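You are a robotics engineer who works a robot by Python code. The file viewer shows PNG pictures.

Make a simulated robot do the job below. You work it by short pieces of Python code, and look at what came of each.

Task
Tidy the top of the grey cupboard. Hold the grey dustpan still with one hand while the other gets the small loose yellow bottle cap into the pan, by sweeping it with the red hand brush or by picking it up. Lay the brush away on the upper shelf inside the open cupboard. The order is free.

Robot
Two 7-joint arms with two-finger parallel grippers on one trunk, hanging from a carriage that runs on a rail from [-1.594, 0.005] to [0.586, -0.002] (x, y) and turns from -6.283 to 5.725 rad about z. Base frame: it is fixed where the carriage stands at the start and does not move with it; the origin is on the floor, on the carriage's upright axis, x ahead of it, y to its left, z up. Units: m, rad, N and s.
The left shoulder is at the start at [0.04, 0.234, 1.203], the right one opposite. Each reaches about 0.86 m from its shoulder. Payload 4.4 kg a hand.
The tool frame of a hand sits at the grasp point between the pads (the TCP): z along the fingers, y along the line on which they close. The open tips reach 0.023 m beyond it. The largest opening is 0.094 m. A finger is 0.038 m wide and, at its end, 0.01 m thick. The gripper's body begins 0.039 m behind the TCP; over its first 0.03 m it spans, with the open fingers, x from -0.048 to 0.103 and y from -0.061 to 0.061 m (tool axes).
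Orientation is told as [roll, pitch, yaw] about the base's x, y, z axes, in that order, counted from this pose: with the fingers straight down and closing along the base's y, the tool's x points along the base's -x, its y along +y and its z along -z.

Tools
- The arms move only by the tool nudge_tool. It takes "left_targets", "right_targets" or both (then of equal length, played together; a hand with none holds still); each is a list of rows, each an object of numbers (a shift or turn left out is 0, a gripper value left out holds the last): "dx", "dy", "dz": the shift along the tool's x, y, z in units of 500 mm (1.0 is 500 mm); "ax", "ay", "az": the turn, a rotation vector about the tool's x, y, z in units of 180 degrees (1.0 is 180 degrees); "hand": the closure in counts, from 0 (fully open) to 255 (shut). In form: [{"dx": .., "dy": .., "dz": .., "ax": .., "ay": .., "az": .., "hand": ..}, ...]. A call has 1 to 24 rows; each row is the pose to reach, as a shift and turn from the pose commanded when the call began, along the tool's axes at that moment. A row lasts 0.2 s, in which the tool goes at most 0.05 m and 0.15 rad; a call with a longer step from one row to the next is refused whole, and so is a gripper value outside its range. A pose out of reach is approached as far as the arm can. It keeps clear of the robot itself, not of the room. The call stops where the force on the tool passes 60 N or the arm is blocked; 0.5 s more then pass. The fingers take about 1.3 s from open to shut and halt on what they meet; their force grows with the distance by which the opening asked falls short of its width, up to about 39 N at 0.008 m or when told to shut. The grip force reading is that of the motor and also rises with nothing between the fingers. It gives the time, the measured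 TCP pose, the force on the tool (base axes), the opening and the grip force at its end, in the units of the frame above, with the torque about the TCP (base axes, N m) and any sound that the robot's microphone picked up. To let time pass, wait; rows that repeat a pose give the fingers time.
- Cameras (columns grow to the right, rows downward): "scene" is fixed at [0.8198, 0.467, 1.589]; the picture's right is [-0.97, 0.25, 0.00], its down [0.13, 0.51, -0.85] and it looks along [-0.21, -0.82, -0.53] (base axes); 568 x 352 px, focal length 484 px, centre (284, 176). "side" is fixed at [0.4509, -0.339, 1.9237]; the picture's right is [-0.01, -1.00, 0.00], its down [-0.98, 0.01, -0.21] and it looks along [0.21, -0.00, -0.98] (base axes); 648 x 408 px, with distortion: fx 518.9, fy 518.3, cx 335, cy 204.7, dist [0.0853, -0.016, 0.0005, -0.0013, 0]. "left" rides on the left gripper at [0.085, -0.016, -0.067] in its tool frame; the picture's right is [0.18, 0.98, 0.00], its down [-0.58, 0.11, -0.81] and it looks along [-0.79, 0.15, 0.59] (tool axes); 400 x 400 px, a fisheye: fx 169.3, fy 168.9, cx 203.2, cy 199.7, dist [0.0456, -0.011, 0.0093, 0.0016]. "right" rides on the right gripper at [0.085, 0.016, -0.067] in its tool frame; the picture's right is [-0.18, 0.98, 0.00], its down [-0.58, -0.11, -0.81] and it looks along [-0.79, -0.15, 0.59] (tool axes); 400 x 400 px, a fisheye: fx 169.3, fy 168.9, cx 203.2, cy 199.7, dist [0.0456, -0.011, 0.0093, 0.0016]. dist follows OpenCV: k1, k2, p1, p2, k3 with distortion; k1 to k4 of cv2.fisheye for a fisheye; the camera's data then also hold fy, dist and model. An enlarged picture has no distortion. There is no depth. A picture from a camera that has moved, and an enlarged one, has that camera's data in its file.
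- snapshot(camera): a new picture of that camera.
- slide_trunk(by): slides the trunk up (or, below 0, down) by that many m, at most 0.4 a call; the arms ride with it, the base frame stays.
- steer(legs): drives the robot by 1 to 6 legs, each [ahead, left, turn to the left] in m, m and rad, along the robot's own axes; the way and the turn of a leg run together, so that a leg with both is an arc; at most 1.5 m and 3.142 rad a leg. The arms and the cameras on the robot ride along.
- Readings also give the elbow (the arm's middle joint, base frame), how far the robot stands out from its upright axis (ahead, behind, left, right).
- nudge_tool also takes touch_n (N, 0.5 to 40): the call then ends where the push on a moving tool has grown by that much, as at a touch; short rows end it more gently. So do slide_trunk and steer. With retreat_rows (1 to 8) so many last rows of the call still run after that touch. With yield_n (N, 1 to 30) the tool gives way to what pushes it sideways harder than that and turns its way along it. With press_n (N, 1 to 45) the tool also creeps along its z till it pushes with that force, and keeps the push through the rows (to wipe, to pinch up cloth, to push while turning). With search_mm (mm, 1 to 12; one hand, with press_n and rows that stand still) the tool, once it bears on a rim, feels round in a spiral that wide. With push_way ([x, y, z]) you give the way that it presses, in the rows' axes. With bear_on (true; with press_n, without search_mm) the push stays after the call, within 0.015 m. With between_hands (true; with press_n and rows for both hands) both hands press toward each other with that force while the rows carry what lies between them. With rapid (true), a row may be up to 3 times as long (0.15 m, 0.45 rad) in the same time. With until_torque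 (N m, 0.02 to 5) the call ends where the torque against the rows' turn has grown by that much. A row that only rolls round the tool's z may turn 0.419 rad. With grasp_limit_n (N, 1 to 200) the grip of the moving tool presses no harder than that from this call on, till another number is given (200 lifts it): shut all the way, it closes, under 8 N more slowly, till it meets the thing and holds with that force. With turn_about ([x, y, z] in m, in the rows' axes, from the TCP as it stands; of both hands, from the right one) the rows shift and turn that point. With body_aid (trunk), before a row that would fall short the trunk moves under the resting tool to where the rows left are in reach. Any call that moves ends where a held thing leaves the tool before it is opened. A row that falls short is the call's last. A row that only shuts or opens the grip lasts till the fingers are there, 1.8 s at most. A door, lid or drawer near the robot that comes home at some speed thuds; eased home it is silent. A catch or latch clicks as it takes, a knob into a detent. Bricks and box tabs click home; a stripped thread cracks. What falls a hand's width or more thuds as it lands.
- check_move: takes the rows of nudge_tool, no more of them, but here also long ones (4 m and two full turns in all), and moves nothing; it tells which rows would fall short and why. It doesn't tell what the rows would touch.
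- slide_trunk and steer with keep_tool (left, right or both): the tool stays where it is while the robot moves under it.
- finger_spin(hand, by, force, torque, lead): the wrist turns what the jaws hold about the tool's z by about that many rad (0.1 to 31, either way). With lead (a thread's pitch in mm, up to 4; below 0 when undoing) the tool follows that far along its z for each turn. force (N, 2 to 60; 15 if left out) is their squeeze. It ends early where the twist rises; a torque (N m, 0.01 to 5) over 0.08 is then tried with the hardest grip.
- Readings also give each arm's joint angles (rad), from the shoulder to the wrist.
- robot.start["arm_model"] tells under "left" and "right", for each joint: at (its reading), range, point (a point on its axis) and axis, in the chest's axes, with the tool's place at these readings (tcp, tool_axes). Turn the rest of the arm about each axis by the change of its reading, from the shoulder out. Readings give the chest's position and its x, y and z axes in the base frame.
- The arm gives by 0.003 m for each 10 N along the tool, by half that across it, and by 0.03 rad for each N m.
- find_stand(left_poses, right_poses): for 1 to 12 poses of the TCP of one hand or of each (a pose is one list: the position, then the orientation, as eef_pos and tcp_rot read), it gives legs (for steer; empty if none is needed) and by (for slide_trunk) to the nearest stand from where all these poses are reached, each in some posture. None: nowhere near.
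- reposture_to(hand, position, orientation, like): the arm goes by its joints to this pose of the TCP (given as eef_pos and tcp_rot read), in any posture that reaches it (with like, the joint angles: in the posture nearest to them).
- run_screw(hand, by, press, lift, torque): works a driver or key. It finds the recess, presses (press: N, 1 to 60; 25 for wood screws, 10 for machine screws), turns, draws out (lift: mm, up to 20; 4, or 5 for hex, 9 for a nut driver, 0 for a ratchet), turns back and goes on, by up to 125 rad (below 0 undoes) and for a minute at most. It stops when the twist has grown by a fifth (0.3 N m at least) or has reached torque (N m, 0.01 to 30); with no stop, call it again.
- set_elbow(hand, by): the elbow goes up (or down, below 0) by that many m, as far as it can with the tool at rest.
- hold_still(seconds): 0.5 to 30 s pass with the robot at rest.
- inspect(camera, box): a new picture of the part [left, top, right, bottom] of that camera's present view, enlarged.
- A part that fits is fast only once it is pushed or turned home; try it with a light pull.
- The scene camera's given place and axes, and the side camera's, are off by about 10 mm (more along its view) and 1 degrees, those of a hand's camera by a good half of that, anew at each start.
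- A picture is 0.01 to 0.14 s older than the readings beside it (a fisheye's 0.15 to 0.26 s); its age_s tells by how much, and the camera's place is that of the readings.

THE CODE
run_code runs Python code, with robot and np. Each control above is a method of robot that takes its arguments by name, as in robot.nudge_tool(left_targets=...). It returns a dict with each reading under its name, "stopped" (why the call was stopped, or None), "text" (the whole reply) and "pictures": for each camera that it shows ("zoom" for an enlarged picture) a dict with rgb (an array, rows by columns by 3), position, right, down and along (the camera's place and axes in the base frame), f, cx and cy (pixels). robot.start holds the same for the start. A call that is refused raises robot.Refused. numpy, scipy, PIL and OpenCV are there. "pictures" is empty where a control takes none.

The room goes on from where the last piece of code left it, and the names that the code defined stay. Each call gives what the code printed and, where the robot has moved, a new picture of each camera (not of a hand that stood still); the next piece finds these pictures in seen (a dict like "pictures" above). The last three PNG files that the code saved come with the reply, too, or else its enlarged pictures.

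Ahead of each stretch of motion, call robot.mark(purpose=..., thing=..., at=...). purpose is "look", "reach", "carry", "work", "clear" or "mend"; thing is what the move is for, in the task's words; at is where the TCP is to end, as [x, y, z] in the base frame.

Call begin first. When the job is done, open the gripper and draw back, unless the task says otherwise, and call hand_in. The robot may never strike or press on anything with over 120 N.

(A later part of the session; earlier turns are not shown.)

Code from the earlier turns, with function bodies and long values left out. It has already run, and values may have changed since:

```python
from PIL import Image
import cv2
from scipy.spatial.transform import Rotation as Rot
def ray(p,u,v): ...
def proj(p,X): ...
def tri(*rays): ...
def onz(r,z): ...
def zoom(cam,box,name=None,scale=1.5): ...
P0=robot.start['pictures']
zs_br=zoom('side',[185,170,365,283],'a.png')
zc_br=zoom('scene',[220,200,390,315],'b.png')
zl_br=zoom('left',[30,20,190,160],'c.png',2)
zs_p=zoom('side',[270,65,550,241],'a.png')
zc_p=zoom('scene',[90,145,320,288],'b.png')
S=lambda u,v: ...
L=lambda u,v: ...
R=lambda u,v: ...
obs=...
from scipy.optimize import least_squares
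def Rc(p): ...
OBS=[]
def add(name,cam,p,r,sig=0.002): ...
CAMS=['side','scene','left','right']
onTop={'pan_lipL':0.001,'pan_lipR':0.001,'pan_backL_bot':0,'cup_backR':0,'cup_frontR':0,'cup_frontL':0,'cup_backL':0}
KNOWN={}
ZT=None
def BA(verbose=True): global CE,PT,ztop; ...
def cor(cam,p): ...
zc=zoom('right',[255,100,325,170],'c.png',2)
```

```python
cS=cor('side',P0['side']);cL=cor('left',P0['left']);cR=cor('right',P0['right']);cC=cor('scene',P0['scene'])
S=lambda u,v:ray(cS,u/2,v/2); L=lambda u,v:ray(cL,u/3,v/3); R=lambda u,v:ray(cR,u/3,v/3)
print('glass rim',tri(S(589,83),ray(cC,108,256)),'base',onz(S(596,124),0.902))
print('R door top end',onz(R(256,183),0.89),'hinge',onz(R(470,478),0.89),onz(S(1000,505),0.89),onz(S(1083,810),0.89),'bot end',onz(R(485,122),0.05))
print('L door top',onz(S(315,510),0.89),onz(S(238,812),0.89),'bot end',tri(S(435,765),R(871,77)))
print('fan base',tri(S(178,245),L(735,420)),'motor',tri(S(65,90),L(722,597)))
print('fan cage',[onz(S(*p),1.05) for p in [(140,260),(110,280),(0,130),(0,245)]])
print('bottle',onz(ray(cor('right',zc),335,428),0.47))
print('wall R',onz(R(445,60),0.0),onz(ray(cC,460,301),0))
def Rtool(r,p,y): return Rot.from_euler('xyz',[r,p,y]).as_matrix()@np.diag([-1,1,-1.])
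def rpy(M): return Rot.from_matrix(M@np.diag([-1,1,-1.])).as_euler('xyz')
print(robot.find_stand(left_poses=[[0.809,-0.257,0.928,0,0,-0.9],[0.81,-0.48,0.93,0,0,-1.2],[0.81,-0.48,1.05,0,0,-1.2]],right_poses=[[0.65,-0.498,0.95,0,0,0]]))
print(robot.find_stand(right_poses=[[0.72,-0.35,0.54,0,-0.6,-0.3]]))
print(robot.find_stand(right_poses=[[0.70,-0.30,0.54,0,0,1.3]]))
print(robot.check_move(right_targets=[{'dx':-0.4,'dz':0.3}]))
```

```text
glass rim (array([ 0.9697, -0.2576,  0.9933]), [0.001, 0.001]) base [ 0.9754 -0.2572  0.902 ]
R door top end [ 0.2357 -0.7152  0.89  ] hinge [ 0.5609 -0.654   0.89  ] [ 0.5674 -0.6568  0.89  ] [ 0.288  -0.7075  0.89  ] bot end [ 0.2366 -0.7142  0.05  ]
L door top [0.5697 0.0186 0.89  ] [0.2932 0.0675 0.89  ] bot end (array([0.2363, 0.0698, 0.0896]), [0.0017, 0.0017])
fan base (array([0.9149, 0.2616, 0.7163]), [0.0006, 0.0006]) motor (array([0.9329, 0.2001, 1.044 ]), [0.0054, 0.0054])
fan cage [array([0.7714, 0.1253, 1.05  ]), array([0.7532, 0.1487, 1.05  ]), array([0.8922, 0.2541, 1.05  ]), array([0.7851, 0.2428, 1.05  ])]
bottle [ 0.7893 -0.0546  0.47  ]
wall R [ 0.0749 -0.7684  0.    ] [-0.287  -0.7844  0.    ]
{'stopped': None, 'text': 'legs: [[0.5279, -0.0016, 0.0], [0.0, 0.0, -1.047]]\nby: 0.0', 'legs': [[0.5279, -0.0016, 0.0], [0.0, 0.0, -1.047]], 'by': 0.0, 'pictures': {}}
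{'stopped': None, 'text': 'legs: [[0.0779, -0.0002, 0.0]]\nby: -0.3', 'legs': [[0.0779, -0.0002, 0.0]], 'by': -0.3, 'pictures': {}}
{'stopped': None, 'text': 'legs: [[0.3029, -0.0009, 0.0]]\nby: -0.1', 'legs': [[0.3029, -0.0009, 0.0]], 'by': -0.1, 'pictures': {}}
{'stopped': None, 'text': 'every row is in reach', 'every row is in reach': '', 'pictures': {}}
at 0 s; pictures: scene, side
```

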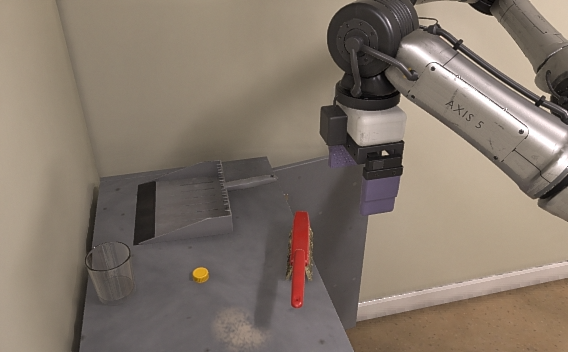

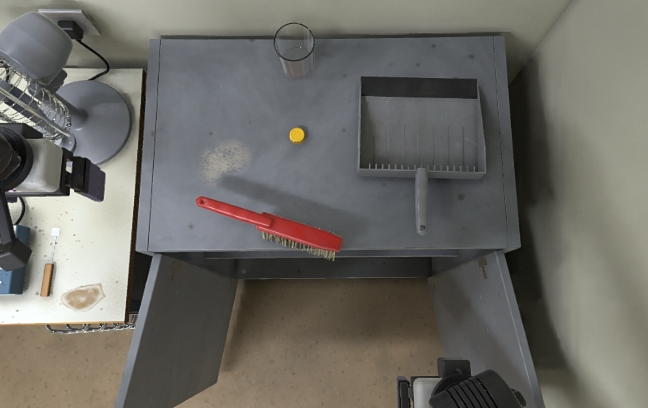

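```python
AM=robot.start['arm_model']
def fk(side,q):
    m=AM[side]; Rm=np.eye(3); t=np.zeros(3); pts=[]
    for i in range(7):
        p=np.array(m['point'][i]); a=np.array(m['axis'][i]); a/=np.linalg.norm(a)
        pts.append(Rm@p+t)
        Ri=cv2.Rodrigues(a*(q[i]-m['at'][i]))[0]
        t=Rm@(p-Ri@p)+t; Rm=Rm@Ri
    T=np.array(m['tool_axes']).T
    return Rm@np.array(m['tcp'])+t, Rm@T, np.array(pts)
def Rz(a): return Rot.from_euler('z',a).as_matrix()
def ik(side,stand,pos,M,q0,iters=60):
    x,h,z=stand; C=Rz(h); c=np.array([x,0,z])
    p=C.T@(np.array(pos)-c); Mc=C.T@M; q=np.array(q0,float); rg=np.array(AM[side]['range'])
    def err(q):
        a,b,_=fk(side,q); return np.r_[p-a,0.3*Rot.from_matrix(Mc@b.T).as_rotvec()]
    for it in range(iters):
        e=err(q)
        if np.linalg.norm(e)<2e-4: break
        J=np.array([(e-err(q+1e-5*np.eye(7)[i]))/1e-5 for i in range(7)]).T
        dq=J.T@np.linalg.solve(J@J.T+1e-4*np.eye(6),e)
        act=((q<=rg[:,0]+1e-6)&(dq<0))|((q>=rg[:,1]-1e-6)&(dq>0))
        if act.any():
            J[:,act]=0; dq=J.T@np.linalg.solve(J@J.T+1e-4*np.eye(6),e)
        dq*=min(1,0.2/np.abs(dq).max()); q=np.clip(q+dq,rg[:,0],rg[:,1])
    pts=fk(side,q)[2]@C.T+c
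    return q,np.linalg.norm(err(q)),pts
from scipy.spatial.transform import Slerp
def track(side,stand,q,poses,n=10,pr=True):
    x,h,z=stand; C=Rz(h); c=np.array([x,0,z])
    for pos,M in poses:
        a,b,_=fk(side,q); a=C@a+c; b=C@b
        sl=Slerp([0,1],Rot.from_matrix([b,M])); em=0
        for s in np.linspace(0,1,n+1)[1:]:
            q,e,pts=ik(side,stand,a+(np.array(pos)-a)*s,sl(s).as_matrix(),q); em=max(em,e)
        if pr: print(' ',side,np.round(pos,2),'err %.3f/%.3f'%(e,em),'q',q.round(2),'sh',pts[1].round(2),'el',pts[3].round(2),'wr',pts[5].round(2))
    return q
P=np.array(AM['left']['point']);print(np.linalg.norm(P[3]-P[1]),np.linalg.norm(P[5]-P[3]))
for stand in [(0.40,-0.7,1.203),(0.42,-0.55,1.203),(0.36,-0.85,1.203),(0.45,-0.6,1.203)]:
    print(stand)
    track('left',stand,AM['left']['at'],[([0.809,-0.257,1.05],Rtool(0,0,-1.2)),([0.809,-0.257,0.928],Rtool(0,0,-1.2)),([0.81,-0.47,1.03],Rtool(0,0,-1.4)),([0.81,-0.47,0.93],Rtool(0,0,-1.4))])
    track('right',stand,AM['right']['at'],[([0.65,-0.498,1.05],Rtool(0,0,-0.04)),([0.65,-0.498,0.95],Rtool(0,0,-0.04)),([0.635,-0.16,1.05],Rtool(0,0,1.257)),([0.635,-0.16,0.965],Rtool(0,0,1.257)),([0.45,-0.33,0.95],Rtool(0,0,1.4)),([0.45,-0.33,0.6],Rtool(0,0,1.4)),([0.69,-0.3,0.54],Rtool(0,0,1.57))])
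```

```text
0.3757944384899809 0.3270141587148789
(0.4, -0.7, 1.203)
  left [ 0.81 -0.26  1.05] err 0.000/0.000 q [ 1.37  0.45 -1.29  1.86  1.45 -1.81  0.87] sh [0.58 0.15 1.2 ] el [0.93 0.04 1.14] wr [ 0.81 -0.26  1.21]
  left [ 0.81 -0.26  0.93] err 0.000/0.000 q [ 1.19  0.46 -1.41  1.81  1.24 -1.64  0.81] sh [0.58 0.15 1.2 ] el [0.92 0.05 1.08] wr [ 0.81 -0.26  1.09]
  left [ 0.81 -0.47  1.03] err 0.000/0.000 q [ 1.46 -0.14 -1.36  0.85  1.34 -1.66  0.26] sh [0.58 0.15 1.2 ] el [ 0.81 -0.14  1.17] wr [ 0.81 -0.47  1.19]
  left [ 0.81 -0.47  0.93] err 0.000/0.000 q [ 1.32 -0.16 -1.43  0.76  1.27 -1.52  0.22] sh [0.58 0.15 1.2 ] el [ 0.79 -0.14  1.12] wr [ 0.81 -0.47  1.09]
  right [ 0.65 -0.5   1.05] err 0.000/0.000 q [-0.93  2.57  0.68  1.85  2.02 -1.    0.24] sh [ 0.28 -0.21  1.2 ] el [ 0.37 -0.53  1.38] wr [ 0.65 -0.5   1.21]
  right [ 0.65 -0.5   0.95] err 0.002/0.002 q [-1.15  2.57  0.69  1.82  1.82 -0.88  0.34] sh [ 0.28 -0.21  1.2 ] el [ 0.39 -0.55  1.31] wr [ 0.65 -0.5   1.11]
  right [ 0.64 -0.16  1.05] err 0.120/0.120 q [-1.15  2.57  1.29  2.46  1.74 -1.1  -0.14] sh [ 0.28 -0.21  1.2 ] el [ 0.4  -0.54  1.33] wr [ 0.56 -0.27  1.24]
  right [ 0.64 -0.16  0.96] err 0.148/0.148 q [-1.15  2.57  1.05  2.49  1.54 -0.93 -0.12] sh [ 0.28 -0.21  1.2 ] el [ 0.4  -0.54  1.32] wr [ 0.55 -0.29  1.18]
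  right [ 0.45 -0.33  0.95] err 0.045/0.045 q [-1.01  2.57  0.42  2.51  1.24 -0.71 -0.31] sh [ 0.28 -0.21  1.2 ] el [ 0.38 -0.54  1.35] wr [ 0.49 -0.36  1.1 ]
  right [ 0.45 -0.33  0.6 ] err 0.260/0.260 q [-1.15  2.51  0.01  2.33  0.63 -0.32 -0.08] sh [ 0.28 -0.21  1.2 ] el [ 0.36 -0.56  1.3 ] wr [ 0.4  -0.44  1.  ]
  right [ 0.69 -0.3   0.54] err 0.419/0.419 q [-1.15  2.57  0.17  2.16  1.02 -0.12 -0.09] sh [ 0.28 -0.21  1.2 ] el [ 0.38 -0.55  1.3 ] wr [ 0.48 -0.47  1.  ]
(0.42, -0.55, 1.203)
  left [ 0.81 -0.26  1.05] err 0.000/0.000 q [ 1.39  0.25 -1.33  1.77  1.43 -1.8   0.83] sh [0.58 0.18 1.2 ] el [0.92 0.04 1.14] wr [ 0.81 -0.26  1.21]
  left [ 0.81 -0.26  0.93] err 0.000/0.000 q [ 1.22  0.26 -1.46  1.72  1.24 -1.63  0.77] sh [0.58 0.18 1.2 ] el [0.91 0.05 1.08] wr [ 0.81 -0.26  1.09]
  left [ 0.81 -0.47  1.03] err 0.001/0.001 q [ 1.55 -0.4  -1.57  0.59  1.55 -1.56  0.14] sh [0.58 0.18 1.2 ] el [ 0.77 -0.14  1.2 ] wr [ 0.81 -0.47  1.19]
  left [ 0.81 -0.47  0.93] err 0.008/0.008 q [ 1.37 -0.4  -1.57  0.56  1.4  -1.44  0.12] sh [0.58 0.18 1.2 ] el [ 0.76 -0.14  1.14] wr [ 0.81 -0.46  1.09]
  right [ 0.65 -0.5   1.05] err 0.000/0.000 q [-0.76  2.34  0.5   2.04  1.92 -0.99  0.33] sh [ 0.33 -0.22  1.2 ] el [ 0.37 -0.55  1.38] wr [ 0.65 -0.5   1.21]
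  right [ 0.65 -0.5   0.95] err 0.000/0.000 q [-0.99  2.4   0.45  2.    1.74 -0.79  0.44] sh [ 0.33 -0.22  1.2 ] el [ 0.42 -0.56  1.34] wr [ 0.65 -0.5   1.11]
  right [ 0.64 -0.16  1.05] err 0.078/0.078 q [-1.15  2.57  1.27  2.51  1.71 -1.14  0.07] sh [ 0.33 -0.22  1.2 ] el [ 0.5  -0.53  1.33] wr [ 0.61 -0.24  1.23]
  right [ 0.64 -0.16  0.96] err 0.108/0.108 q [-1.15  2.57  1.    2.51  1.47 -0.96  0.09] sh [ 0.33 -0.22  1.2 ] el [ 0.5  -0.54  1.32] wr [ 0.61 -0.27  1.17]
  right [ 0.45 -0.33  0.95] err 0.085/0.085 q [-0.94  2.57  0.09  2.51  1.1  -0.47 -0.22] sh [ 0.33 -0.22  1.2 ] el [ 0.46 -0.54  1.36] wr [ 0.51 -0.39  1.08]
  right [ 0.45 -0.33  0.6 ] err 0.000/0.156 q [-0.3   0.68 -0.65  1.86  0.33 -1.2  -1.21] sh [ 0.33 -0.22  1.2 ] el [ 0.16 -0.38  0.91] wr [ 0.45 -0.33  0.76]
  right [ 0.69 -0.3   0.54] err 0.000/0.000 q [ 0.24  0.2  -0.81  1.16  0.33 -1.2  -1.46] sh [ 0.33 -0.22  1.2 ] el [ 0.4  -0.32  0.85] wr [ 0.69 -0.3   0.7 ]
(0.36, -0.85, 1.203)
  left [ 0.81 -0.26  1.05] err 0.000/0.000 q [ 1.34  0.69 -1.24  1.92  1.46 -1.8   0.84] sh [0.56 0.12 1.2 ] el [0.92 0.04 1.14] wr [ 0.81 -0.26  1.21]
  left [ 0.81 -0.26  0.93] err 0.000/0.000 q [ 1.15  0.69 -1.35  1.87  1.25 -1.62  0.78] sh [0.56 0.12 1.2 ] el [0.91 0.05 1.08] wr [ 0.81 -0.26  1.09]
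  left [ 0.81 -0.47  1.03] err 0.000/0.000 q [ 1.44  0.13 -1.33  1.    1.34 -1.69  0.3 ] sh [0.56 0.12 1.2 ] el [ 0.82 -0.14  1.16] wr [ 0.81 -0.47  1.19]
  left [ 0.81 -0.47  0.93] err 0.000/0.000 q [ 1.31  0.1  -1.38  0.93  1.27 -1.54  0.26] sh [0.56 0.12 1.2 ] el [ 0.81 -0.14  1.11] wr [ 0.81 -0.47  1.09]
  right [ 0.65 -0.5   1.05] err 0.057/0.057 q [-1.15  2.57  1.05  1.76  1.87 -1.16  0.24] sh [ 0.21 -0.18  1.2 ] el [ 0.28 -0.53  1.32] wr [ 0.59 -0.5   1.23]
  right [ 0.65 -0.5   0.95] err 0.093/0.093 q [-1.15  2.57  0.84  1.84  1.8  -0.9   0.26] sh [ 0.21 -0.18  1.2 ] el [ 0.27 -0.54  1.32] wr [ 0.56 -0.51  1.15]
  right [ 0.64 -0.16  1.05] err 0.181/0.181 q [-1.15  2.57  1.3   2.41  1.76 -1.04 -0.34] sh [ 0.21 -0.18  1.2 ] el [ 0.28 -0.53  1.33] wr [ 0.5  -0.3   1.25]
  right [ 0.64 -0.16  0.96] err 0.206/0.206 q [-1.15  2.57  1.1   2.43  1.6  -0.89 -0.33] sh [ 0.21 -0.18  1.2 ] el [ 0.28 -0.53  1.32] wr [ 0.48 -0.32  1.2 ]
  right [ 0.45 -0.33  0.95] err 0.012/0.012 q [-1.15  2.57  0.76  2.48  1.33 -0.93 -0.42] sh [ 0.21 -0.18  1.2 ] el [ 0.27 -0.54  1.31] wr [ 0.44 -0.34  1.12]
  right [ 0.45 -0.33  0.6 ] err 0.286/0.286 q [-1.15  2.57  0.13  2.29  0.79 -0.3  -0.14] sh [ 0.21 -0.18  1.2 ] el [ 0.26 -0.54  1.3 ] wr [ 0.34 -0.44  1.01]
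  right [ 0.69 -0.3   0.54] err 0.437/0.437 q [-1.15  2.57  0.44  2.22  1.09 -0.42 -0.66] sh [ 0.21 -0.18  1.2 ] el [ 0.27 -0.54  1.31] wr [ 0.43 -0.44  1.05]
(0.45, -0.6, 1.203)
  left [ 0.81 -0.26  1.05] err 0.000/0.000 q [ 1.38  0.28 -1.32  1.86  1.44 -1.81  0.95] sh [0.62 0.17 1.2 ] el [0.96 0.03 1.14] wr [ 0.81 -0.26  1.21]
  left [ 0.81 -0.26  0.93] err 0.000/0.000 q [ 1.21  0.29 -1.47  1.81  1.23 -1.65  0.89] sh [0.62 0.17 1.2 ] el [0.94 0.04 1.08] wr [ 0.81 -0.26  1.09]
  left [ 0.81 -0.47  1.03] err 0.000/0.000 q [ 1.46 -0.31 -1.39  0.8   1.35 -1.65  0.29] sh [0.62 0.17 1.2 ] el [ 0.82 -0.14  1.17] wr [ 0.81 -0.47  1.19]
  left [ 0.81 -0.47  0.93] err 0.000/0.000 q [ 1.32 -0.34 -1.47  0.71  1.28 -1.51  0.24] sh [0.62 0.17 1.2 ] el [ 0.8  -0.14  1.12] wr [ 0.81 -0.47  1.09]
  right [ 0.65 -0.5   1.05] err 0.000/0.000 q [-0.75  2.34  0.5   2.08  1.91 -0.99  0.32] sh [ 0.35 -0.22  1.2 ] el [ 0.37 -0.55  1.38] wr [ 0.65 -0.5   1.21]
  right [ 0.65 -0.5   0.95] err 0.000/0.000 q [-0.98  2.4   0.45  2.04  1.71 -0.79  0.43] sh [ 0.35 -0.22  1.2 ] el [ 0.42 -0.56  1.34] wr [ 0.65 -0.5   1.11]
  right [ 0.64 -0.16  1.05] err 0.082/0.082 q [-1.15  2.57  1.28  2.51  1.77 -1.15 -0.01] sh [ 0.35 -0.22  1.2 ] el [ 0.5  -0.54  1.33] wr [ 0.63 -0.25  1.24]
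  right [ 0.64 -0.16  0.96] err 0.112/0.112 q [-1.15  2.57  1.    2.51  1.55 -0.95 -0.03] sh [ 0.35 -0.22  1.2 ] el [ 0.5  -0.54  1.32] wr [ 0.62 -0.28  1.17]
  right [ 0.45 -0.33  0.95] err 0.093/0.093 q [-0.93  2.57  0.02  2.51  1.03 -0.42 -0.24] sh [ 0.35 -0.22  1.2 ] el [ 0.46 -0.54  1.36] wr [ 0.51 -0.4   1.07]
  right [ 0.45 -0.33  0.6 ] err 0.000/0.150 q [-0.34  0.7  -0.63  1.88  0.32 -1.18 -1.26] sh [ 0.35 -0.22  1.2 ] el [ 0.16 -0.36  0.91] wr [ 0.45 -0.33  0.76]
  right [ 0.69 -0.3   0.54] err 0.000/0.000 q [ 0.19  0.21 -0.81  1.22  0.3  -1.22 -1.49] sh [ 0.35 -0.22  1.2 ] el [ 0.4  -0.31  0.84] wr [ 0.69 -0.3   0.7 ]
at 0 s; pictures: none, as the robot has not moved
```

```python
zf1=zoom('side',[0,0,290,182],'a.png')
zf2=zoom('left',[205,105,315,225],'b.png',2)
zf3=zoom('right',[325,150,400,250],'c.png',2)
```

```text
at 0 s; pictures: a.png, b.png, c.png
```

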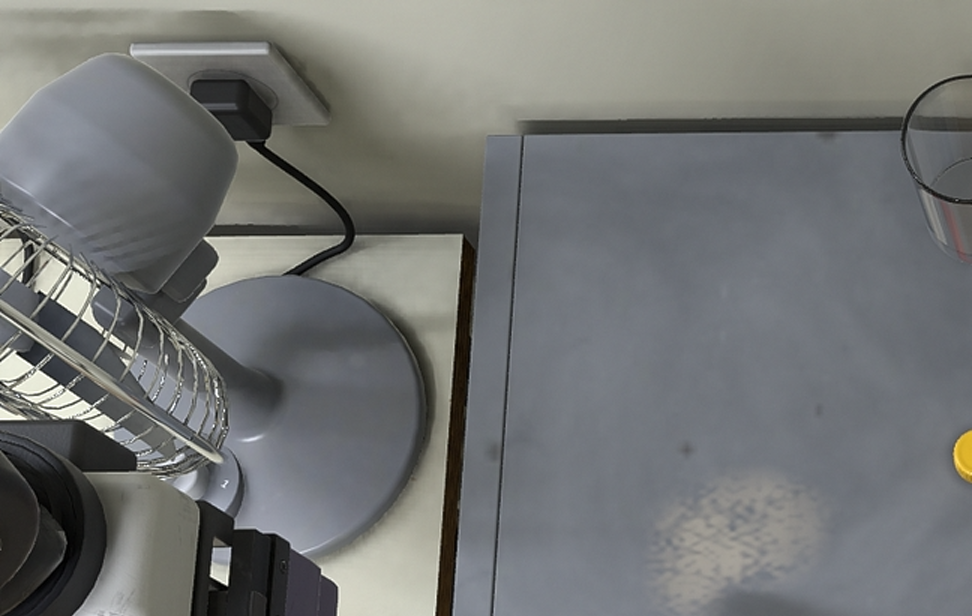

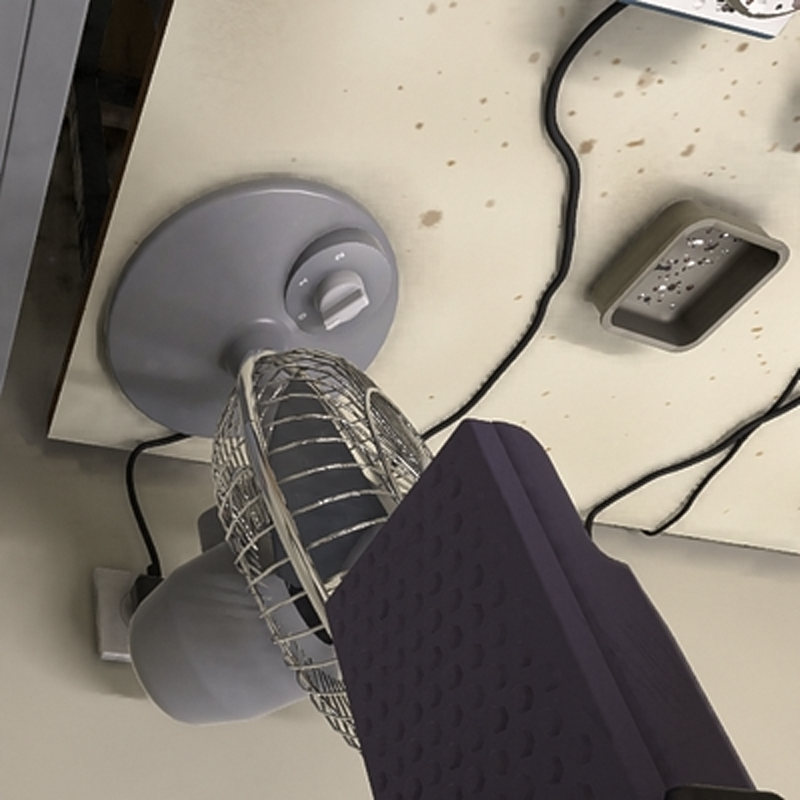

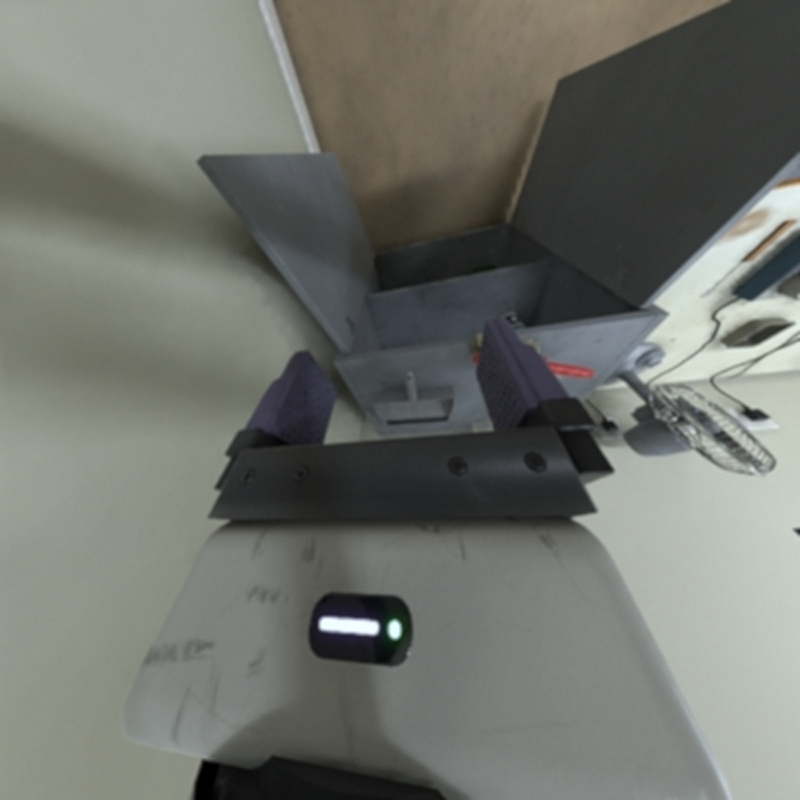

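```python
stand=(0.33,-0.85,1.203)
def family(side,stand,pos,M,n=40,seed=0):
    rng=np.random.default_rng(seed); rg=np.array(AM[side]['range']); out=[]
    for i in range(n):
        q0=rng.uniform(rg[:,0],rg[:,1]); q0[5]=-abs(q0[5]); q0[1]=rng.uniform(-0.3,1.5)
        q,e,pts=ik(side,stand,pos,M,q0,80)
        if e<1e-3 and q[5]<0: out.append((pts[3][2],q,pts[3]))
    out.sort(key=lambda a:a[0]); last=-9
    for z,q,el in out:
        if z-last>0.015: print('  ',q.round(2),el.round(2)); last=z
    return out
print('R pan pre');family('right',stand,[0.645,-0.498,1.04],Rtool(0,0,-0.04))
print('R brush');family('right',stand,[0.63,-0.175,0.965],Rtool(0,0,1.257))
print('L cap pre');family('left',stand,[0.809,-0.257,1.02],Rtool(0,0,-1.2))
print('L pan');family('left',stand,[0.805,-0.48,0.93],Rtool(0,0,-1.3))
def rel(pos,yaw):
    p=Rz(-stand[1])@(np.array(pos)-[stand[0],0,0]); return list(p)+[0,0,yaw-stand[1]]
print(robot.find_stand(left_poses=[rel([0.809,-0.257,0.928],-1.2),rel([0.805,-0.48,0.93],-1.3)],right_poses=[rel([0.645,-0.498,0.95],-0.04)])['text'])
print(robot.find_stand(right_poses=[rel([0.63,-0.175,0.965],1.257)])['text'])
print(robot.find_stand(right_poses=[rel([0.70,-0.29,0.535],1.5)])['text'])
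```

```text
R pan pre
   [ 1.17  0.3  -0.93  1.48  1.1  -2.01  0.14] [ 0.34 -0.5   1.08]
   [ 1.26  0.35 -1.09  1.48  1.23 -1.9   0.19] [ 0.33 -0.51  1.11]
   [ 1.39  0.4  -1.29  1.48  1.38 -1.76  0.23] [ 0.32 -0.53  1.15]
   [ 1.44  0.41 -1.37  1.48  1.44 -1.71  0.24] [ 0.32 -0.53  1.16]
   [ 2.11  0.16 -2.49  1.48  2.33 -0.95 -0.01] [ 0.37 -0.46  1.37]
R brush
   [ 1.   -0.03 -1.3   1.91  1.08 -1.99 -0.35] [ 0.42 -0.4   1.01]
   [ 1.05 -0.02 -1.35  1.91  1.13 -1.93 -0.32] [ 0.42 -0.41  1.02]
   [ 1.39  0.01 -1.64  1.91  1.38 -1.57 -0.2 ] [ 0.44 -0.44  1.13]
L cap pre
   [ 1.03  0.61 -0.88  1.85  1.21 -2.01  0.66] [0.87 0.04 1.05]
   [ 1.19  0.69 -1.11  1.85  1.34 -1.84  0.71] [0.89 0.05 1.1 ]
   [-1.14  2.52  0.91  1.85  1.83 -1.11  0.71] [0.88 0.03 1.32]
   [-1.07  2.57  0.81  1.85  1.89 -1.03  0.68] [0.87 0.02 1.34]
   [ 2.2   0.43 -2.56  1.85  2.08 -0.84  0.58] [ 0.83 -0.    1.39]
L pan
   [ 1.02 -0.33  0.05  0.77 -0.22 -1.81 -0.24] [ 0.65 -0.19  1.04]
   [ 1.12 -0.06 -0.72  0.77  0.62 -1.74  0.09] [ 0.73 -0.16  1.06]
   [ 1.18 -0.   -0.96  0.77  0.86 -1.67  0.16] [ 0.75 -0.16  1.08]
   [ 1.34  0.06 -1.42  0.77  1.31 -1.5   0.25] [ 0.77 -0.16  1.12]
   [ 1.71 -0.1  -2.56  0.77  2.49 -1.06  0.1 ] [ 0.73 -0.19  1.23]
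legs: [[0.15, -0.0005, 0.0]]
by: 0.0
legs: []
by: 0.0
legs: [[0.0779, -0.0002, 0.0]]
by: -0.2
at 0 s; pictures: scene, side
```

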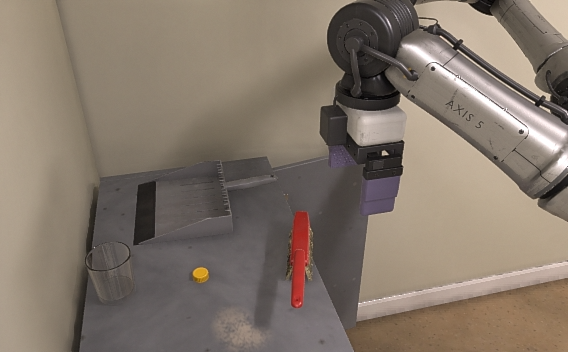

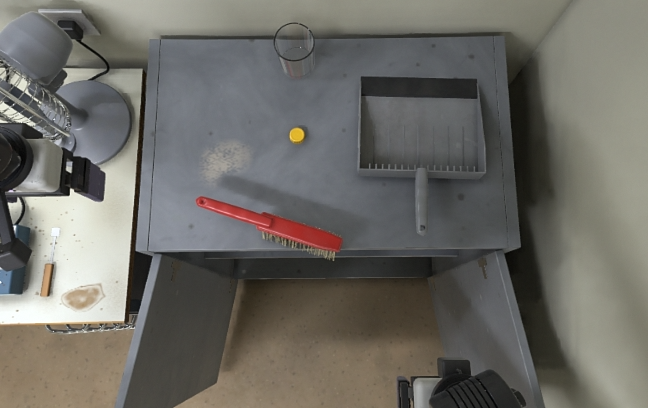

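```python
last=robot.start
CMD={}
def sync(r,sides=('left','right')):
    for s in sides: CMD[s]=(np.array(r[s+'_eef_pos']),Rtool(*r[s+'_tcp_rot']))
sync(last)
def row(side,pos,M,hand=None):
    p0,M0=CMD[side]; d=M0.T@(np.array(pos)-p0)/0.5; a=Rot.from_matrix(M0.T@M).as_rotvec()/np.pi
    r=dict(dx=float(d[0]),dy=float(d[1]),dz=float(d[2]),ax=float(a[0]),ay=float(a[1]),az=float(a[2]))
    if hand is not None: r['hand']=int(round(hand))
    return r
def relrow(side,pos,yaw):
    p=rel(pos,yaw); return row(side,p[:3],Rtool(*p[3:]))
for stand in [(0.33,-0.85,1.203),(0.36,-0.8,1.203)]:
    Ls=[relrow('left',*a) for a in [([0.809,-0.257,1.02],-1.3),([0.809,-0.257,0.928],-1.3),([0.809,-0.257,1.0],-1.3),([0.81,-0.48,1.0],-1.4),([0.81,-0.48,0.93],-1.4)]]
    Rs=[relrow('right',*a) for a in [([0.645,-0.498,1.04],-0.04)]+[([0.645,-0.498,0.95],-0.04)]*4]
    print(robot.check_move(left_targets=Ls)['text']); print(robot.check_move(right_targets=Rs)['text']); print(robot.check_move(left_targets=Ls,right_targets=Rs)['text'])
```

```text
every row is in reach
right hand would fall short: row 1, 2, 3, 4, 5 (row 1: joint 1, 2 at its end (1 is at the shoulder); short by 0.091 m and 0.157 rad; another posture of the arm reaches the last pose; with body_aid the robot looks for a place from which the rows are in reach)
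right hand would fall short: row 1, 2, 3, 4, 5 (row 1: joint 1, 2 at its end (1 is at the shoulder); short by 0.091 m and 0.157 rad; another posture of the arm reaches the last pose; with body_aid the robot looks for a place from which the rows are in reach)
every row is in reach
right hand would fall short: row 1, 2, 3, 4, 5 (row 1: joint 1, 2 at its end (1 is at the shoulder); short by 0.037 m and 0.07 rad; another posture of the arm reaches the last pose; with body_aid the robot looks for a place from which the rows are in reach)
right hand would fall short: row 1, 2, 3, 4, 5 (row 1: joint 1, 2 at its end (1 is at the shoulder); short by 0.037 m and 0.07 rad; another posture of the arm reaches the last pose; with body_aid the robot looks for a place from which the rows are in reach)
at 0 s; pictures: scene, side
```

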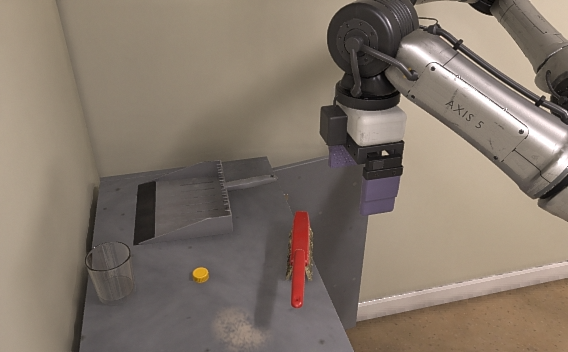

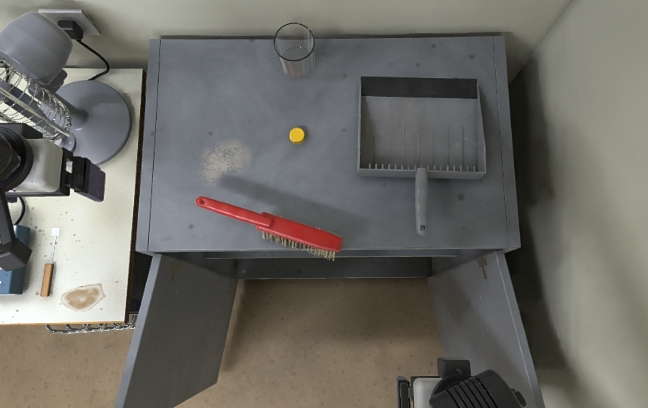

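```python
stand=(0.34,-0.83,1.203)
def jpath(side,stand,qa,qb,n=6):
    x,h,z=stand; C=Rz(h); c=np.array([x,0,z])
    for s in np.linspace(0,1,n+1):
        q=np.array(qa)*(1-s)+np.array(qb)*s; a,b,pts=fk(side,q); pts=pts@C.T+c
        print('  tcp',(C@a+c).round(2),rpy(C@b).round(2),'el',pts[3].round(2),'wr',pts[5].round(2))
qR,e,pts=ik('right',stand,[0.635,-0.498,1.04],Rtool(0,0,-0.04),[1.26,0.35,-1.09,1.48,1.23,-1.9,0.19]);print(qR.round(2),e)
jpath('right',stand,AM['right']['at'],qR)
qL,e,pts=ik('left',stand,[0.809,-0.257,1.02],Rtool(0,0,-1.3),[1.85,0.65,-2.05,1.85,1.8,-1.2,0.72]);print(qL.round(2),e)
jpath('left',stand,AM['left']['at'],qL)
track('left',stand,qL,[([0.809,-0.257,0.928],Rtool(0,0,-1.3)),([0.81,-0.48,1.0],Rtool(0,0,-1.4)),([0.81,-0.48,0.93],Rtool(0,0,-1.4))])
```

```text
[ 1.24  0.43 -1.07  1.58  1.25 -1.91  0.22] 5.860510991032612e-06
  tcp [ 0.23 -0.58  1.21] [-0.    0.   -0.83] el [-0.05 -0.43  1.35] wr [ 0.23 -0.58  1.37]
  tcp [ 0.22 -0.61  1.15] [ 0.14 -0.01 -0.86] el [-0.07 -0.45  1.26] wr [ 0.2  -0.63  1.31]
  tcp [ 0.25 -0.63  1.08] [ 0.25 -0.01 -0.81] el [-0.04 -0.48  1.17] wr [ 0.22 -0.66  1.24]
  tcp [ 0.33 -0.63  1.03] [ 0.31  0.   -0.68] el [ 0.02 -0.51  1.1 ] wr [ 0.29 -0.67  1.19]
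  tcp [ 0.43 -0.61  1.01] [ 0.3  -0.01 -0.5 ] el [ 0.11 -0.53  1.07] wr [ 0.4  -0.65  1.16]
  tcp [ 0.54 -0.56  1.01] [ 0.19 -0.01 -0.27] el [ 0.22 -0.54  1.07] wr [ 0.53 -0.59  1.17]
  tcp [ 0.63 -0.5   1.04] [-0.   -0.   -0.04] el [ 0.33 -0.52  1.1 ] wr [ 0.63 -0.5   1.2 ]
[ 1.89  0.64 -2.06  1.86  1.74 -1.22  0.65] 2.4469479108999176e-06
  tcp [ 0.77 -0.45  1.28] [ 0.    0.   -0.83] el [ 0.77 -0.15  1.31] wr [ 0.77 -0.45  1.45]
  tcp [ 0.79 -0.44  1.26] [ 0.04 -0.11 -0.91] el [ 0.79 -0.13  1.31] wr [ 0.77 -0.43  1.42]
  tcp [ 0.8  -0.43  1.23] [ 0.08 -0.16 -1.  ] el [ 0.82 -0.1   1.31] wr [ 0.78 -0.41  1.39]
  tcp [ 0.82 -0.4   1.18] [ 0.12 -0.17 -1.09] el [ 0.84 -0.07  1.3 ] wr [ 0.79 -0.39  1.34]
  tcp [ 0.82 -0.37  1.13] [ 0.12 -0.13 -1.18] el [ 0.86 -0.03  1.3 ] wr [ 0.8  -0.35  1.29]
  tcp [ 0.82 -0.32  1.07] [ 0.08 -0.07 -1.25] el [0.88 0.   1.29] wr [ 0.81 -0.31  1.23]
  tcp [ 0.81 -0.26  1.02] [ 0.   0.  -1.3] el [0.9  0.04 1.29] wr [ 0.81 -0.26  1.18]
  left [ 0.81 -0.26  0.93] err 0.000/0.000 q [ 1.73  0.6  -2.13  1.81  1.6  -1.09  0.69] sh [0.54 0.13 1.2 ] el [0.9  0.02 1.24] wr [ 0.81 -0.26  1.09]
  left [ 0.81 -0.48  1.  ] err 0.000/0.000 q [ 1.65  0.03 -1.94  0.82  1.88 -1.36  0.17] sh [0.54 0.13 1.2 ] el [ 0.78 -0.16  1.22] wr [ 0.81 -0.48  1.16]
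  left [ 0.81 -0.48  0.93] err 0.000/0.000 q [ 1.54 -0.   -1.97  0.75  1.85 -1.28  0.14] sh [0.54 0.13 1.2 ] el [ 0.77 -0.17  1.18] wr [ 0.81 -0.48  1.09]
at 0 s; pictures: none, as the robot has not moved
```

```python
st0=(0,0,1.203)
qR,e,pts=ik('right',st0,[0.47,-0.21,1.06],Rtool(0,0,0.45),[1.2,0.7,-1.09,1.8,1.33,-1.9,0.19]);print(qR.round(2),e)
jpath('right',st0,AM['right']['at'],qR,8)
for t in np.linspace(0,1,6): print((Rz(-0.83*t)@[0.47,-0.21,1.06]+[0.34*t,0,0]).round(3))
```

```text
[ 1.18  0.76 -1.    2.01  1.42 -1.95  0.69] 2.488847407449794e-07
  tcp [ 0.36 -0.47  1.21] [-0.  0. -0.] el [ 0.05 -0.58  1.35] wr [ 0.36 -0.47  1.37]
  tcp [ 0.35 -0.49  1.17] [ 0.07  0.01 -0.04] el [ 0.05 -0.6   1.29] wr [ 0.36 -0.5   1.34]
  tcp [ 0.36 -0.48  1.13] [ 0.13  0.03 -0.05] el [ 0.06 -0.61  1.24] wr [ 0.36 -0.51  1.29]
  tcp [ 0.37 -0.46  1.1 ] [ 0.18  0.05 -0.02] el [ 0.08 -0.61  1.19] wr [ 0.38 -0.49  1.26]
  tcp [ 0.39 -0.43  1.07] [0.21 0.06 0.04] el [ 0.12 -0.6   1.15] wr [ 0.41 -0.46  1.23]
  tcp [ 0.42 -0.38  1.05] [0.21 0.06 0.12] el [ 0.16 -0.58  1.12] wr [ 0.43 -0.42  1.21]
  tcp [ 0.44 -0.33  1.04] [0.17 0.05 0.22] el [ 0.21 -0.55  1.1 ] wr [ 0.45 -0.35  1.2 ]
  tcp [ 0.46 -0.27  1.05] [0.11 0.03 0.33] el [ 0.27 -0.52  1.1 ] wr [ 0.47 -0.29  1.21]
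  tcp [ 0.47 -0.21  1.06] [ 0.   -0.    0.45] el [ 0.31 -0.47  1.11] wr [ 0.47 -0.21  1.22]
[ 0.47 -0.21  1.06]
[ 0.497 -0.285  1.06 ]
[ 0.512 -0.352  1.06 ]
[ 0.517 -0.409  1.06 ]
[ 0.513 -0.455  1.06 ]
[ 0.502 -0.489  1.06 ]
at 0 s; pictures: none, as the robot has not moved
```

```python
def show(r):
    print('stopped:',r['stopped']); print(r['text'])
robot.mark(purpose='reach',thing='grey dustpan',at=[0.645,-0.498,0.95])
last=robot.reposture_to(hand='right',position=[0.47,-0.21,1.06],orientation=[0,0,0.45],like=[float(v) for v in qR]); show(last); sync(last)
```

```text
stopped: None
time: 3.1
left_eef_pos: [0.6206, 0.0138, 1.2842]
left_tcp_rot: [0.001, -0.001, -0.001]
left_force: [-0.2, 0.5, -0.2]
left_torque: [-0.01, -0.03, 0.02]
left_gripper_width: 0.0942
left_gripper_force: 0.1
left_joint angles: [1.831, 0.017, -1.213, 0.813, 1.517, -2.011, 0.834]
left_elbow: [0.4006, 0.2083, 1.311]
right_eef_pos: [0.4705, -0.2099, 1.0605]
right_tcp_rot: [-0.002, 0.003, 0.45]
right_force: [0.3, -0.2, 0.8]
right_torque: [0.01, 0.01, 0.01]
right_gripper_width: 0.0941
right_gripper_force: 0.0
right_joint angles: [1.23, 0.78, -1.075, 2.004, 1.452, -1.899, 0.693]
right_elbow: [0.3133, -0.48, 1.1216]
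trunk travel left (down, up): [-0.34, 0.43]
robot x, y, heading: [0.0048, 0.001, 0.002]
stands out: [0.677, 0.094, 0.301, 0.557]
chest position: [0.0002, -0.0001, 1.2028]
chest axes: [[1.0, 0.0, 0.0], [0.0, 1.0, 0.0], [0.0, 0.0, 1.0]]
at 3 s; pictures: scene, right, side
```

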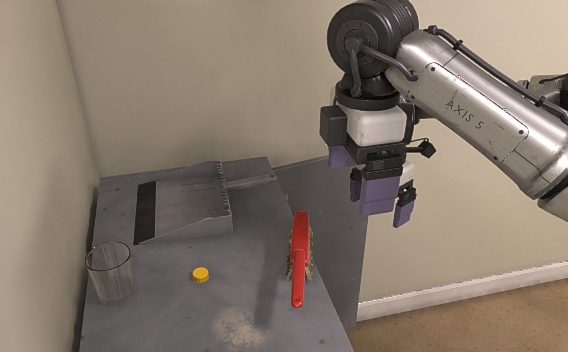

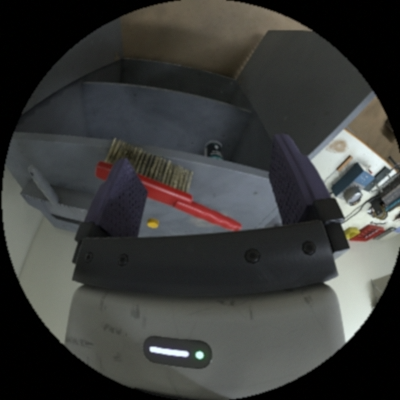

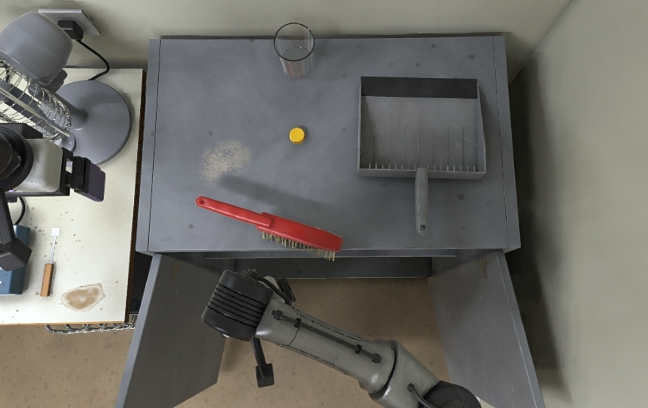

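```python
P1=dict(seen)
def big(p,name,s=3,g=0.7):
    im=(255*(p['rgb']/255.)**g).astype(np.uint8)
    Image.fromarray(cv2.resize(im,None,fx=s,fy=s,interpolation=cv2.INTER_CUBIC)).save(name)
big(P1['right'],'a.png')
z1a=zoom('right',[130,130,250,250],None,2); big(z1a,'b.png',1)
z1b=zoom('right',[20,140,110,230],None,2); big(z1b,'c.png',1)
c=cor('right',P1['right'])
for n in PT: print(n,(proj(c,PT[n])*3).round(), proj(cor('right',z1a),PT[n]).round(), proj(cor('right',z1b),PT[n]).round())
```

```text
botL [713. 242.] [ 741. -386.] [1382.  -74.]
botR [366. 173.] [-185. -721.] [ 758. -300.]
br_hole [711. 684.] [702. 644.] [1356.  619.]
br_tipback [296. 525.] [-222.  300.] [734. 388.]
br_tipfront [300. 495.] [-214.  232.] [739. 342.]
cap_top [462. 673.] [189. 624.] [1010.  606.]
cup_backL [687. 763.] [656. 813.] [1325.  733.]
cup_backR [165. 680.] [-676.  682.] [428. 645.]
cup_frontL [912. 565.] [1173.  394.] [1673.  451.]
cup_frontR [-36. 408.] [-2212.  -331.] [-606.  -37.]
pan_backL_bot [320. 586.] [-149.  441.] [783. 482.]
pan_backL_top [301. 636.] [-202.  553.] [747. 558.]
pan_backR_top [ 63. 577.] [-1191.   403.] [ 81. 457.]
pan_hole [101. 519.] [-983.  236.] [221. 345.]
pan_lipL [350. 697.] [-76. 684.] [832. 646.]
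pan_lipR [171. 655.] [-644.  614.] [449. 599.]
shelfL [757. 333.] [ 824. -128.] [1438.   99.]
shelfR [251. 244.] [-530. -547.] [ 526. -183.]
at 3 s; pictures: a.png, b.png, c.png
```

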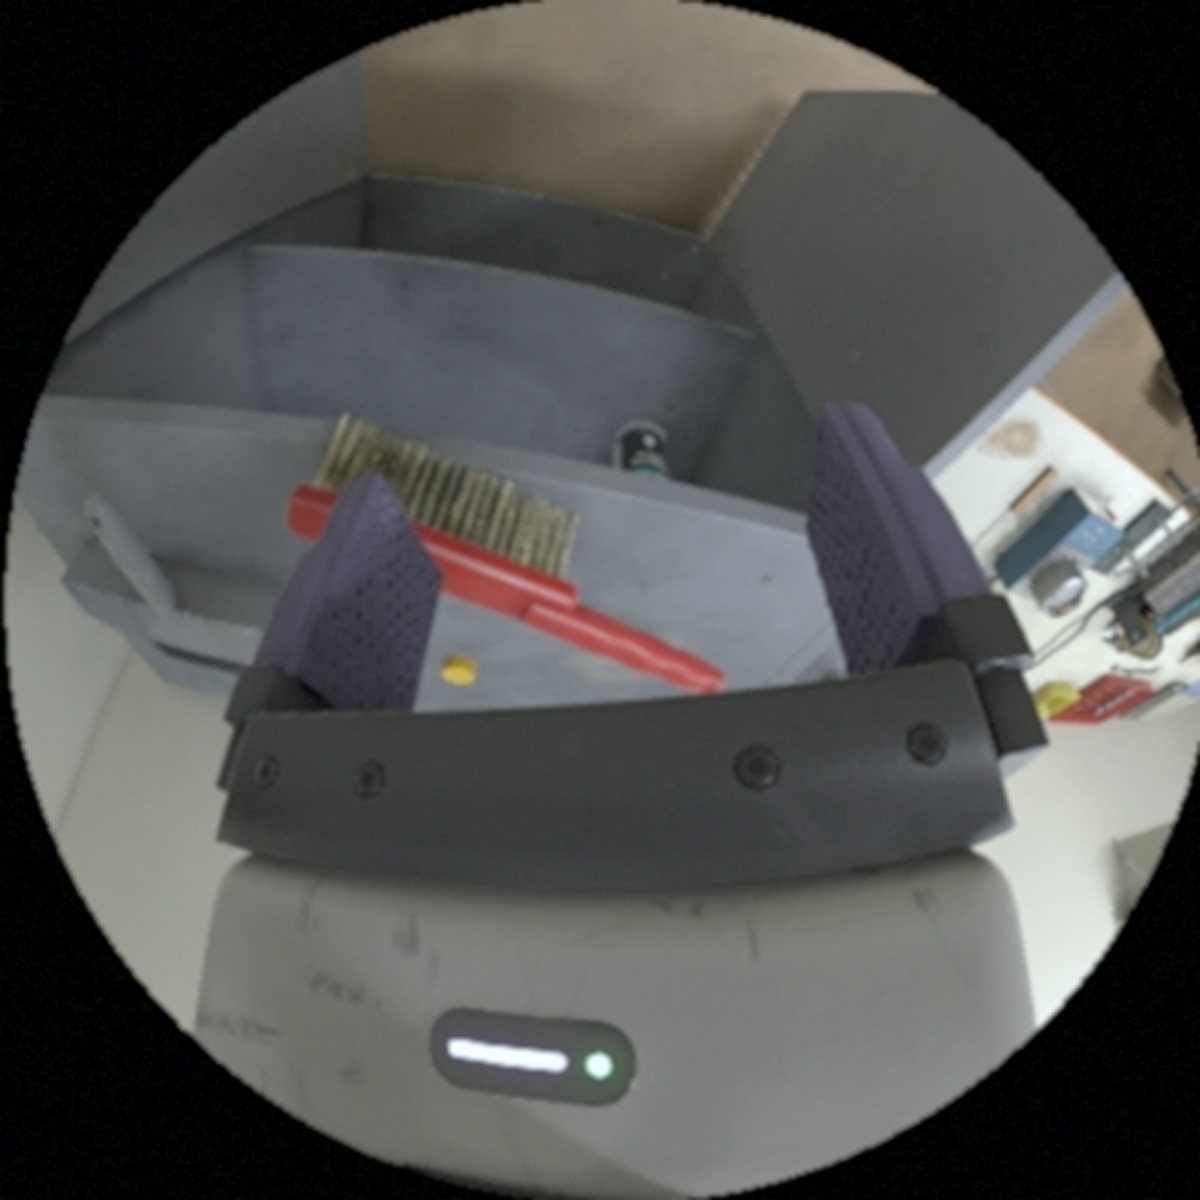

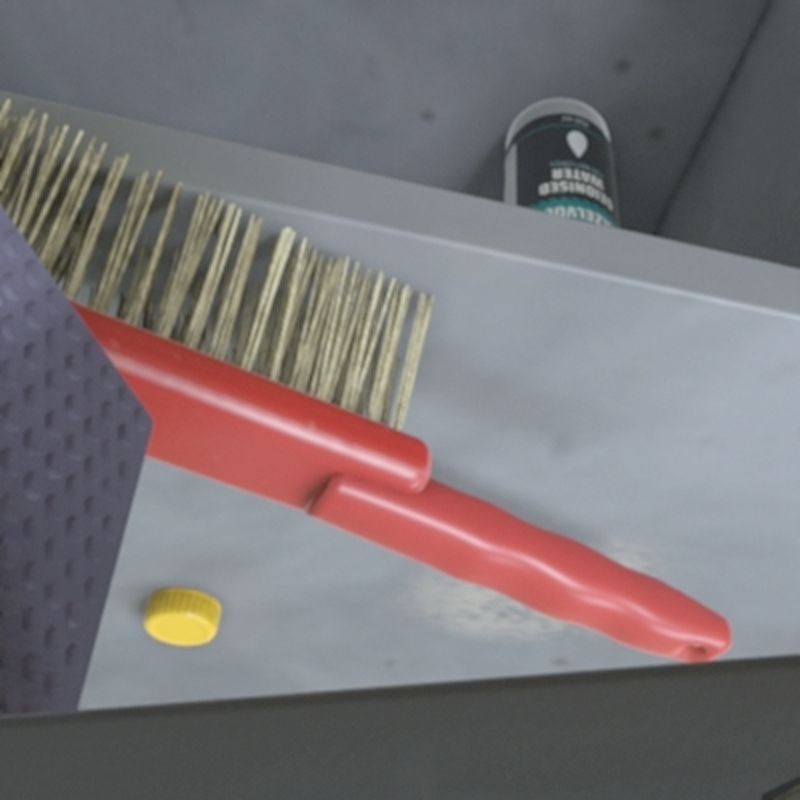

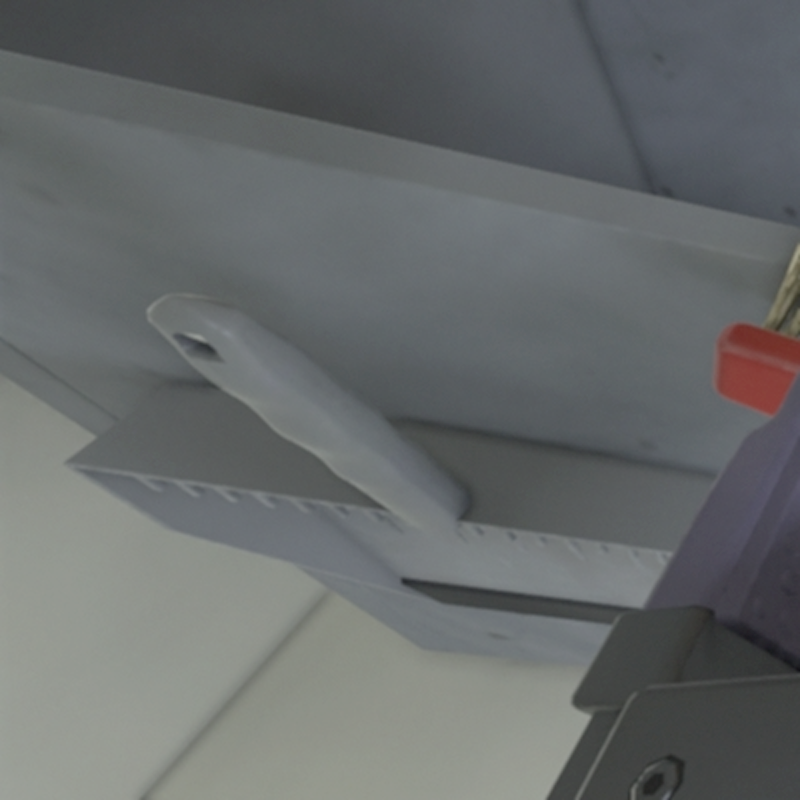

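```python
def addpx(name,cam,p,u,v,sig=0.004): add(name,cam,p,ray(p,u,v),sig)
addpx('br_hole','right',z1a,692,654); addpx('cap_top','right',z1a,181,629)
for n,(u,v) in dict(pan_hole=(195,347),pan_backR_top=(66,463),cup_backR=(424,648),pan_lipR=(444,603),br_tipback=(717,392),br_tipfront=(721,345)).items(): addpx(n,'right',z1b,u,v)
for n,(u,v) in dict(shelfL=(754,337),shelfR=(246,249),botL=(706,240),botR=(364,178)).items(): addpx(n,'right',P1['right'],u/3,v/3,0.005)
addpx('spot1','right',z1a,622,66,0.002);addpx('spot2','right',z1a,656,133,0.002)
addpx('spot1','right',zc,384,369,0.002);addpx('spot2','right',zc,431,424,0.002)
BA()
d=0.34;th=-0.83;k=d*(th/2)/np.sin(th/2)
last=robot.steer(legs=[[float(k*np.cos(th/2)),float(-k*np.sin(th/2)),th]]); show(last); sync(last)
```

```text
cost 16.65192784739208 ztop 0.904605204764086 0.0043189387740167
side [ 0.0006  0.0063  0.0079 -0.0024 -0.0103  0.0005]
scene [-0.0036  0.0013  0.0036 -0.0111 -0.0004  0.0018]
left [-0.0023  0.0023 -0.0005 -0.0074  0.0029 -0.001 ]
right [ 0.0043  0.0001  0.0031  0.0016 -0.0013 -0.0012]
botL [0.5874 0.0285 0.0527] [0.0075 0.0089 0.0324]
botR [ 0.5863 -0.6576  0.0751] [0.0074 0.0077 0.0256]
br_hole [ 0.6602 -0.0872  0.9778] [0.0038 0.0026 0.0037]
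br_tipback [ 0.5894 -0.3456  0.9607] [0.0038 0.0027 0.0039]
br_tipfront [ 0.5666 -0.3384  0.9608] [0.0037 0.0027 0.0039]
cap_top [ 0.8093 -0.2554  0.9184] [0.0047 0.003  0.0041]
cup_backL [1.0271 0.0558 0.9044] [0.0064 0.004  0.0044]
cup_backR [ 1.0256 -0.6902  0.9045] [0.0066 0.0049 0.0044]
cup_frontL [0.579  0.0548 0.9045] [0.0038 0.0031 0.0044]
cup_frontR [ 0.5788 -0.689   0.9045] [0.0044 0.004  0.0044]
pan_backL_bot [ 0.7258 -0.3778  0.9052] [0.0045 0.003  0.0043]
pan_backL_top [ 0.7262 -0.3775  0.9522] [0.0044 0.003  0.0041]
pan_backR_top [ 0.7163 -0.6199  0.9504] [0.0047 0.0039 0.0044]
pan_hole [ 0.6089 -0.4938  0.9631] [0.0041 0.0032 0.0041]
pan_lipL [ 0.94   -0.3873  0.9056] [0.0056 0.0035 0.0043]
pan_lipR [ 0.9299 -0.6275  0.9056] [0.0059 0.0043 0.0044]
shelfL [0.6156 0.0382 0.4587] [0.0058 0.006  0.0152]
shelfR [ 0.611  -0.663   0.4782] [0.0058 0.0056 0.0117]
spot1 [ 0.7501 -0.0399  0.4867] [0.0105 0.0058 0.0151]
spot2 [0.7975 0.0051 0.4814] [0.0124 0.0073 0.0168]
stopped: None
time: 6.1
left_eef_pos: [0.7649, -0.4591, 1.2851]
left_tcp_rot: [-0.001, 0.001, -0.849]
left_force: [0.6, -0.2, -0.7]
left_torque: [-0.01, 0.0, 0.01]
left_gripper_width: 0.0942
left_gripper_force: 0.0
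left_joint angles: [1.831, 0.017, -1.213, 0.815, 1.517, -2.011, 0.834]
left_elbow: [0.7679, -0.1635, 1.3099]
right_eef_pos: [0.4972, -0.4931, 1.06]
right_tcp_rot: [-0.001, 0.002, -0.401]
right_force: [0.1, -0.2, -0.9]
right_torque: [0.01, 0.04, 0.02]
right_gripper_width: 0.0941
right_gripper_force: 0.0
right_joint angles: [1.23, 0.782, -1.073, 2.004, 1.452, -1.899, 0.693]
right_elbow: [0.1919, -0.5535, 1.1208]
trunk travel left (down, up): [-0.34, 0.43]
robot x, y, heading: [0.3438, 0.0011, -0.855]
stands out: [0.677, 0.094, 0.301, 0.557]
chest position: [0.345, -0.0012, 1.2035]
chest axes: [[0.6587, -0.7524, 0.0002], [0.7524, 0.6587, 0.0], [-0.0001, 0.0002, 1.0]]
at 6 s; pictures: scene, right, left, side
```

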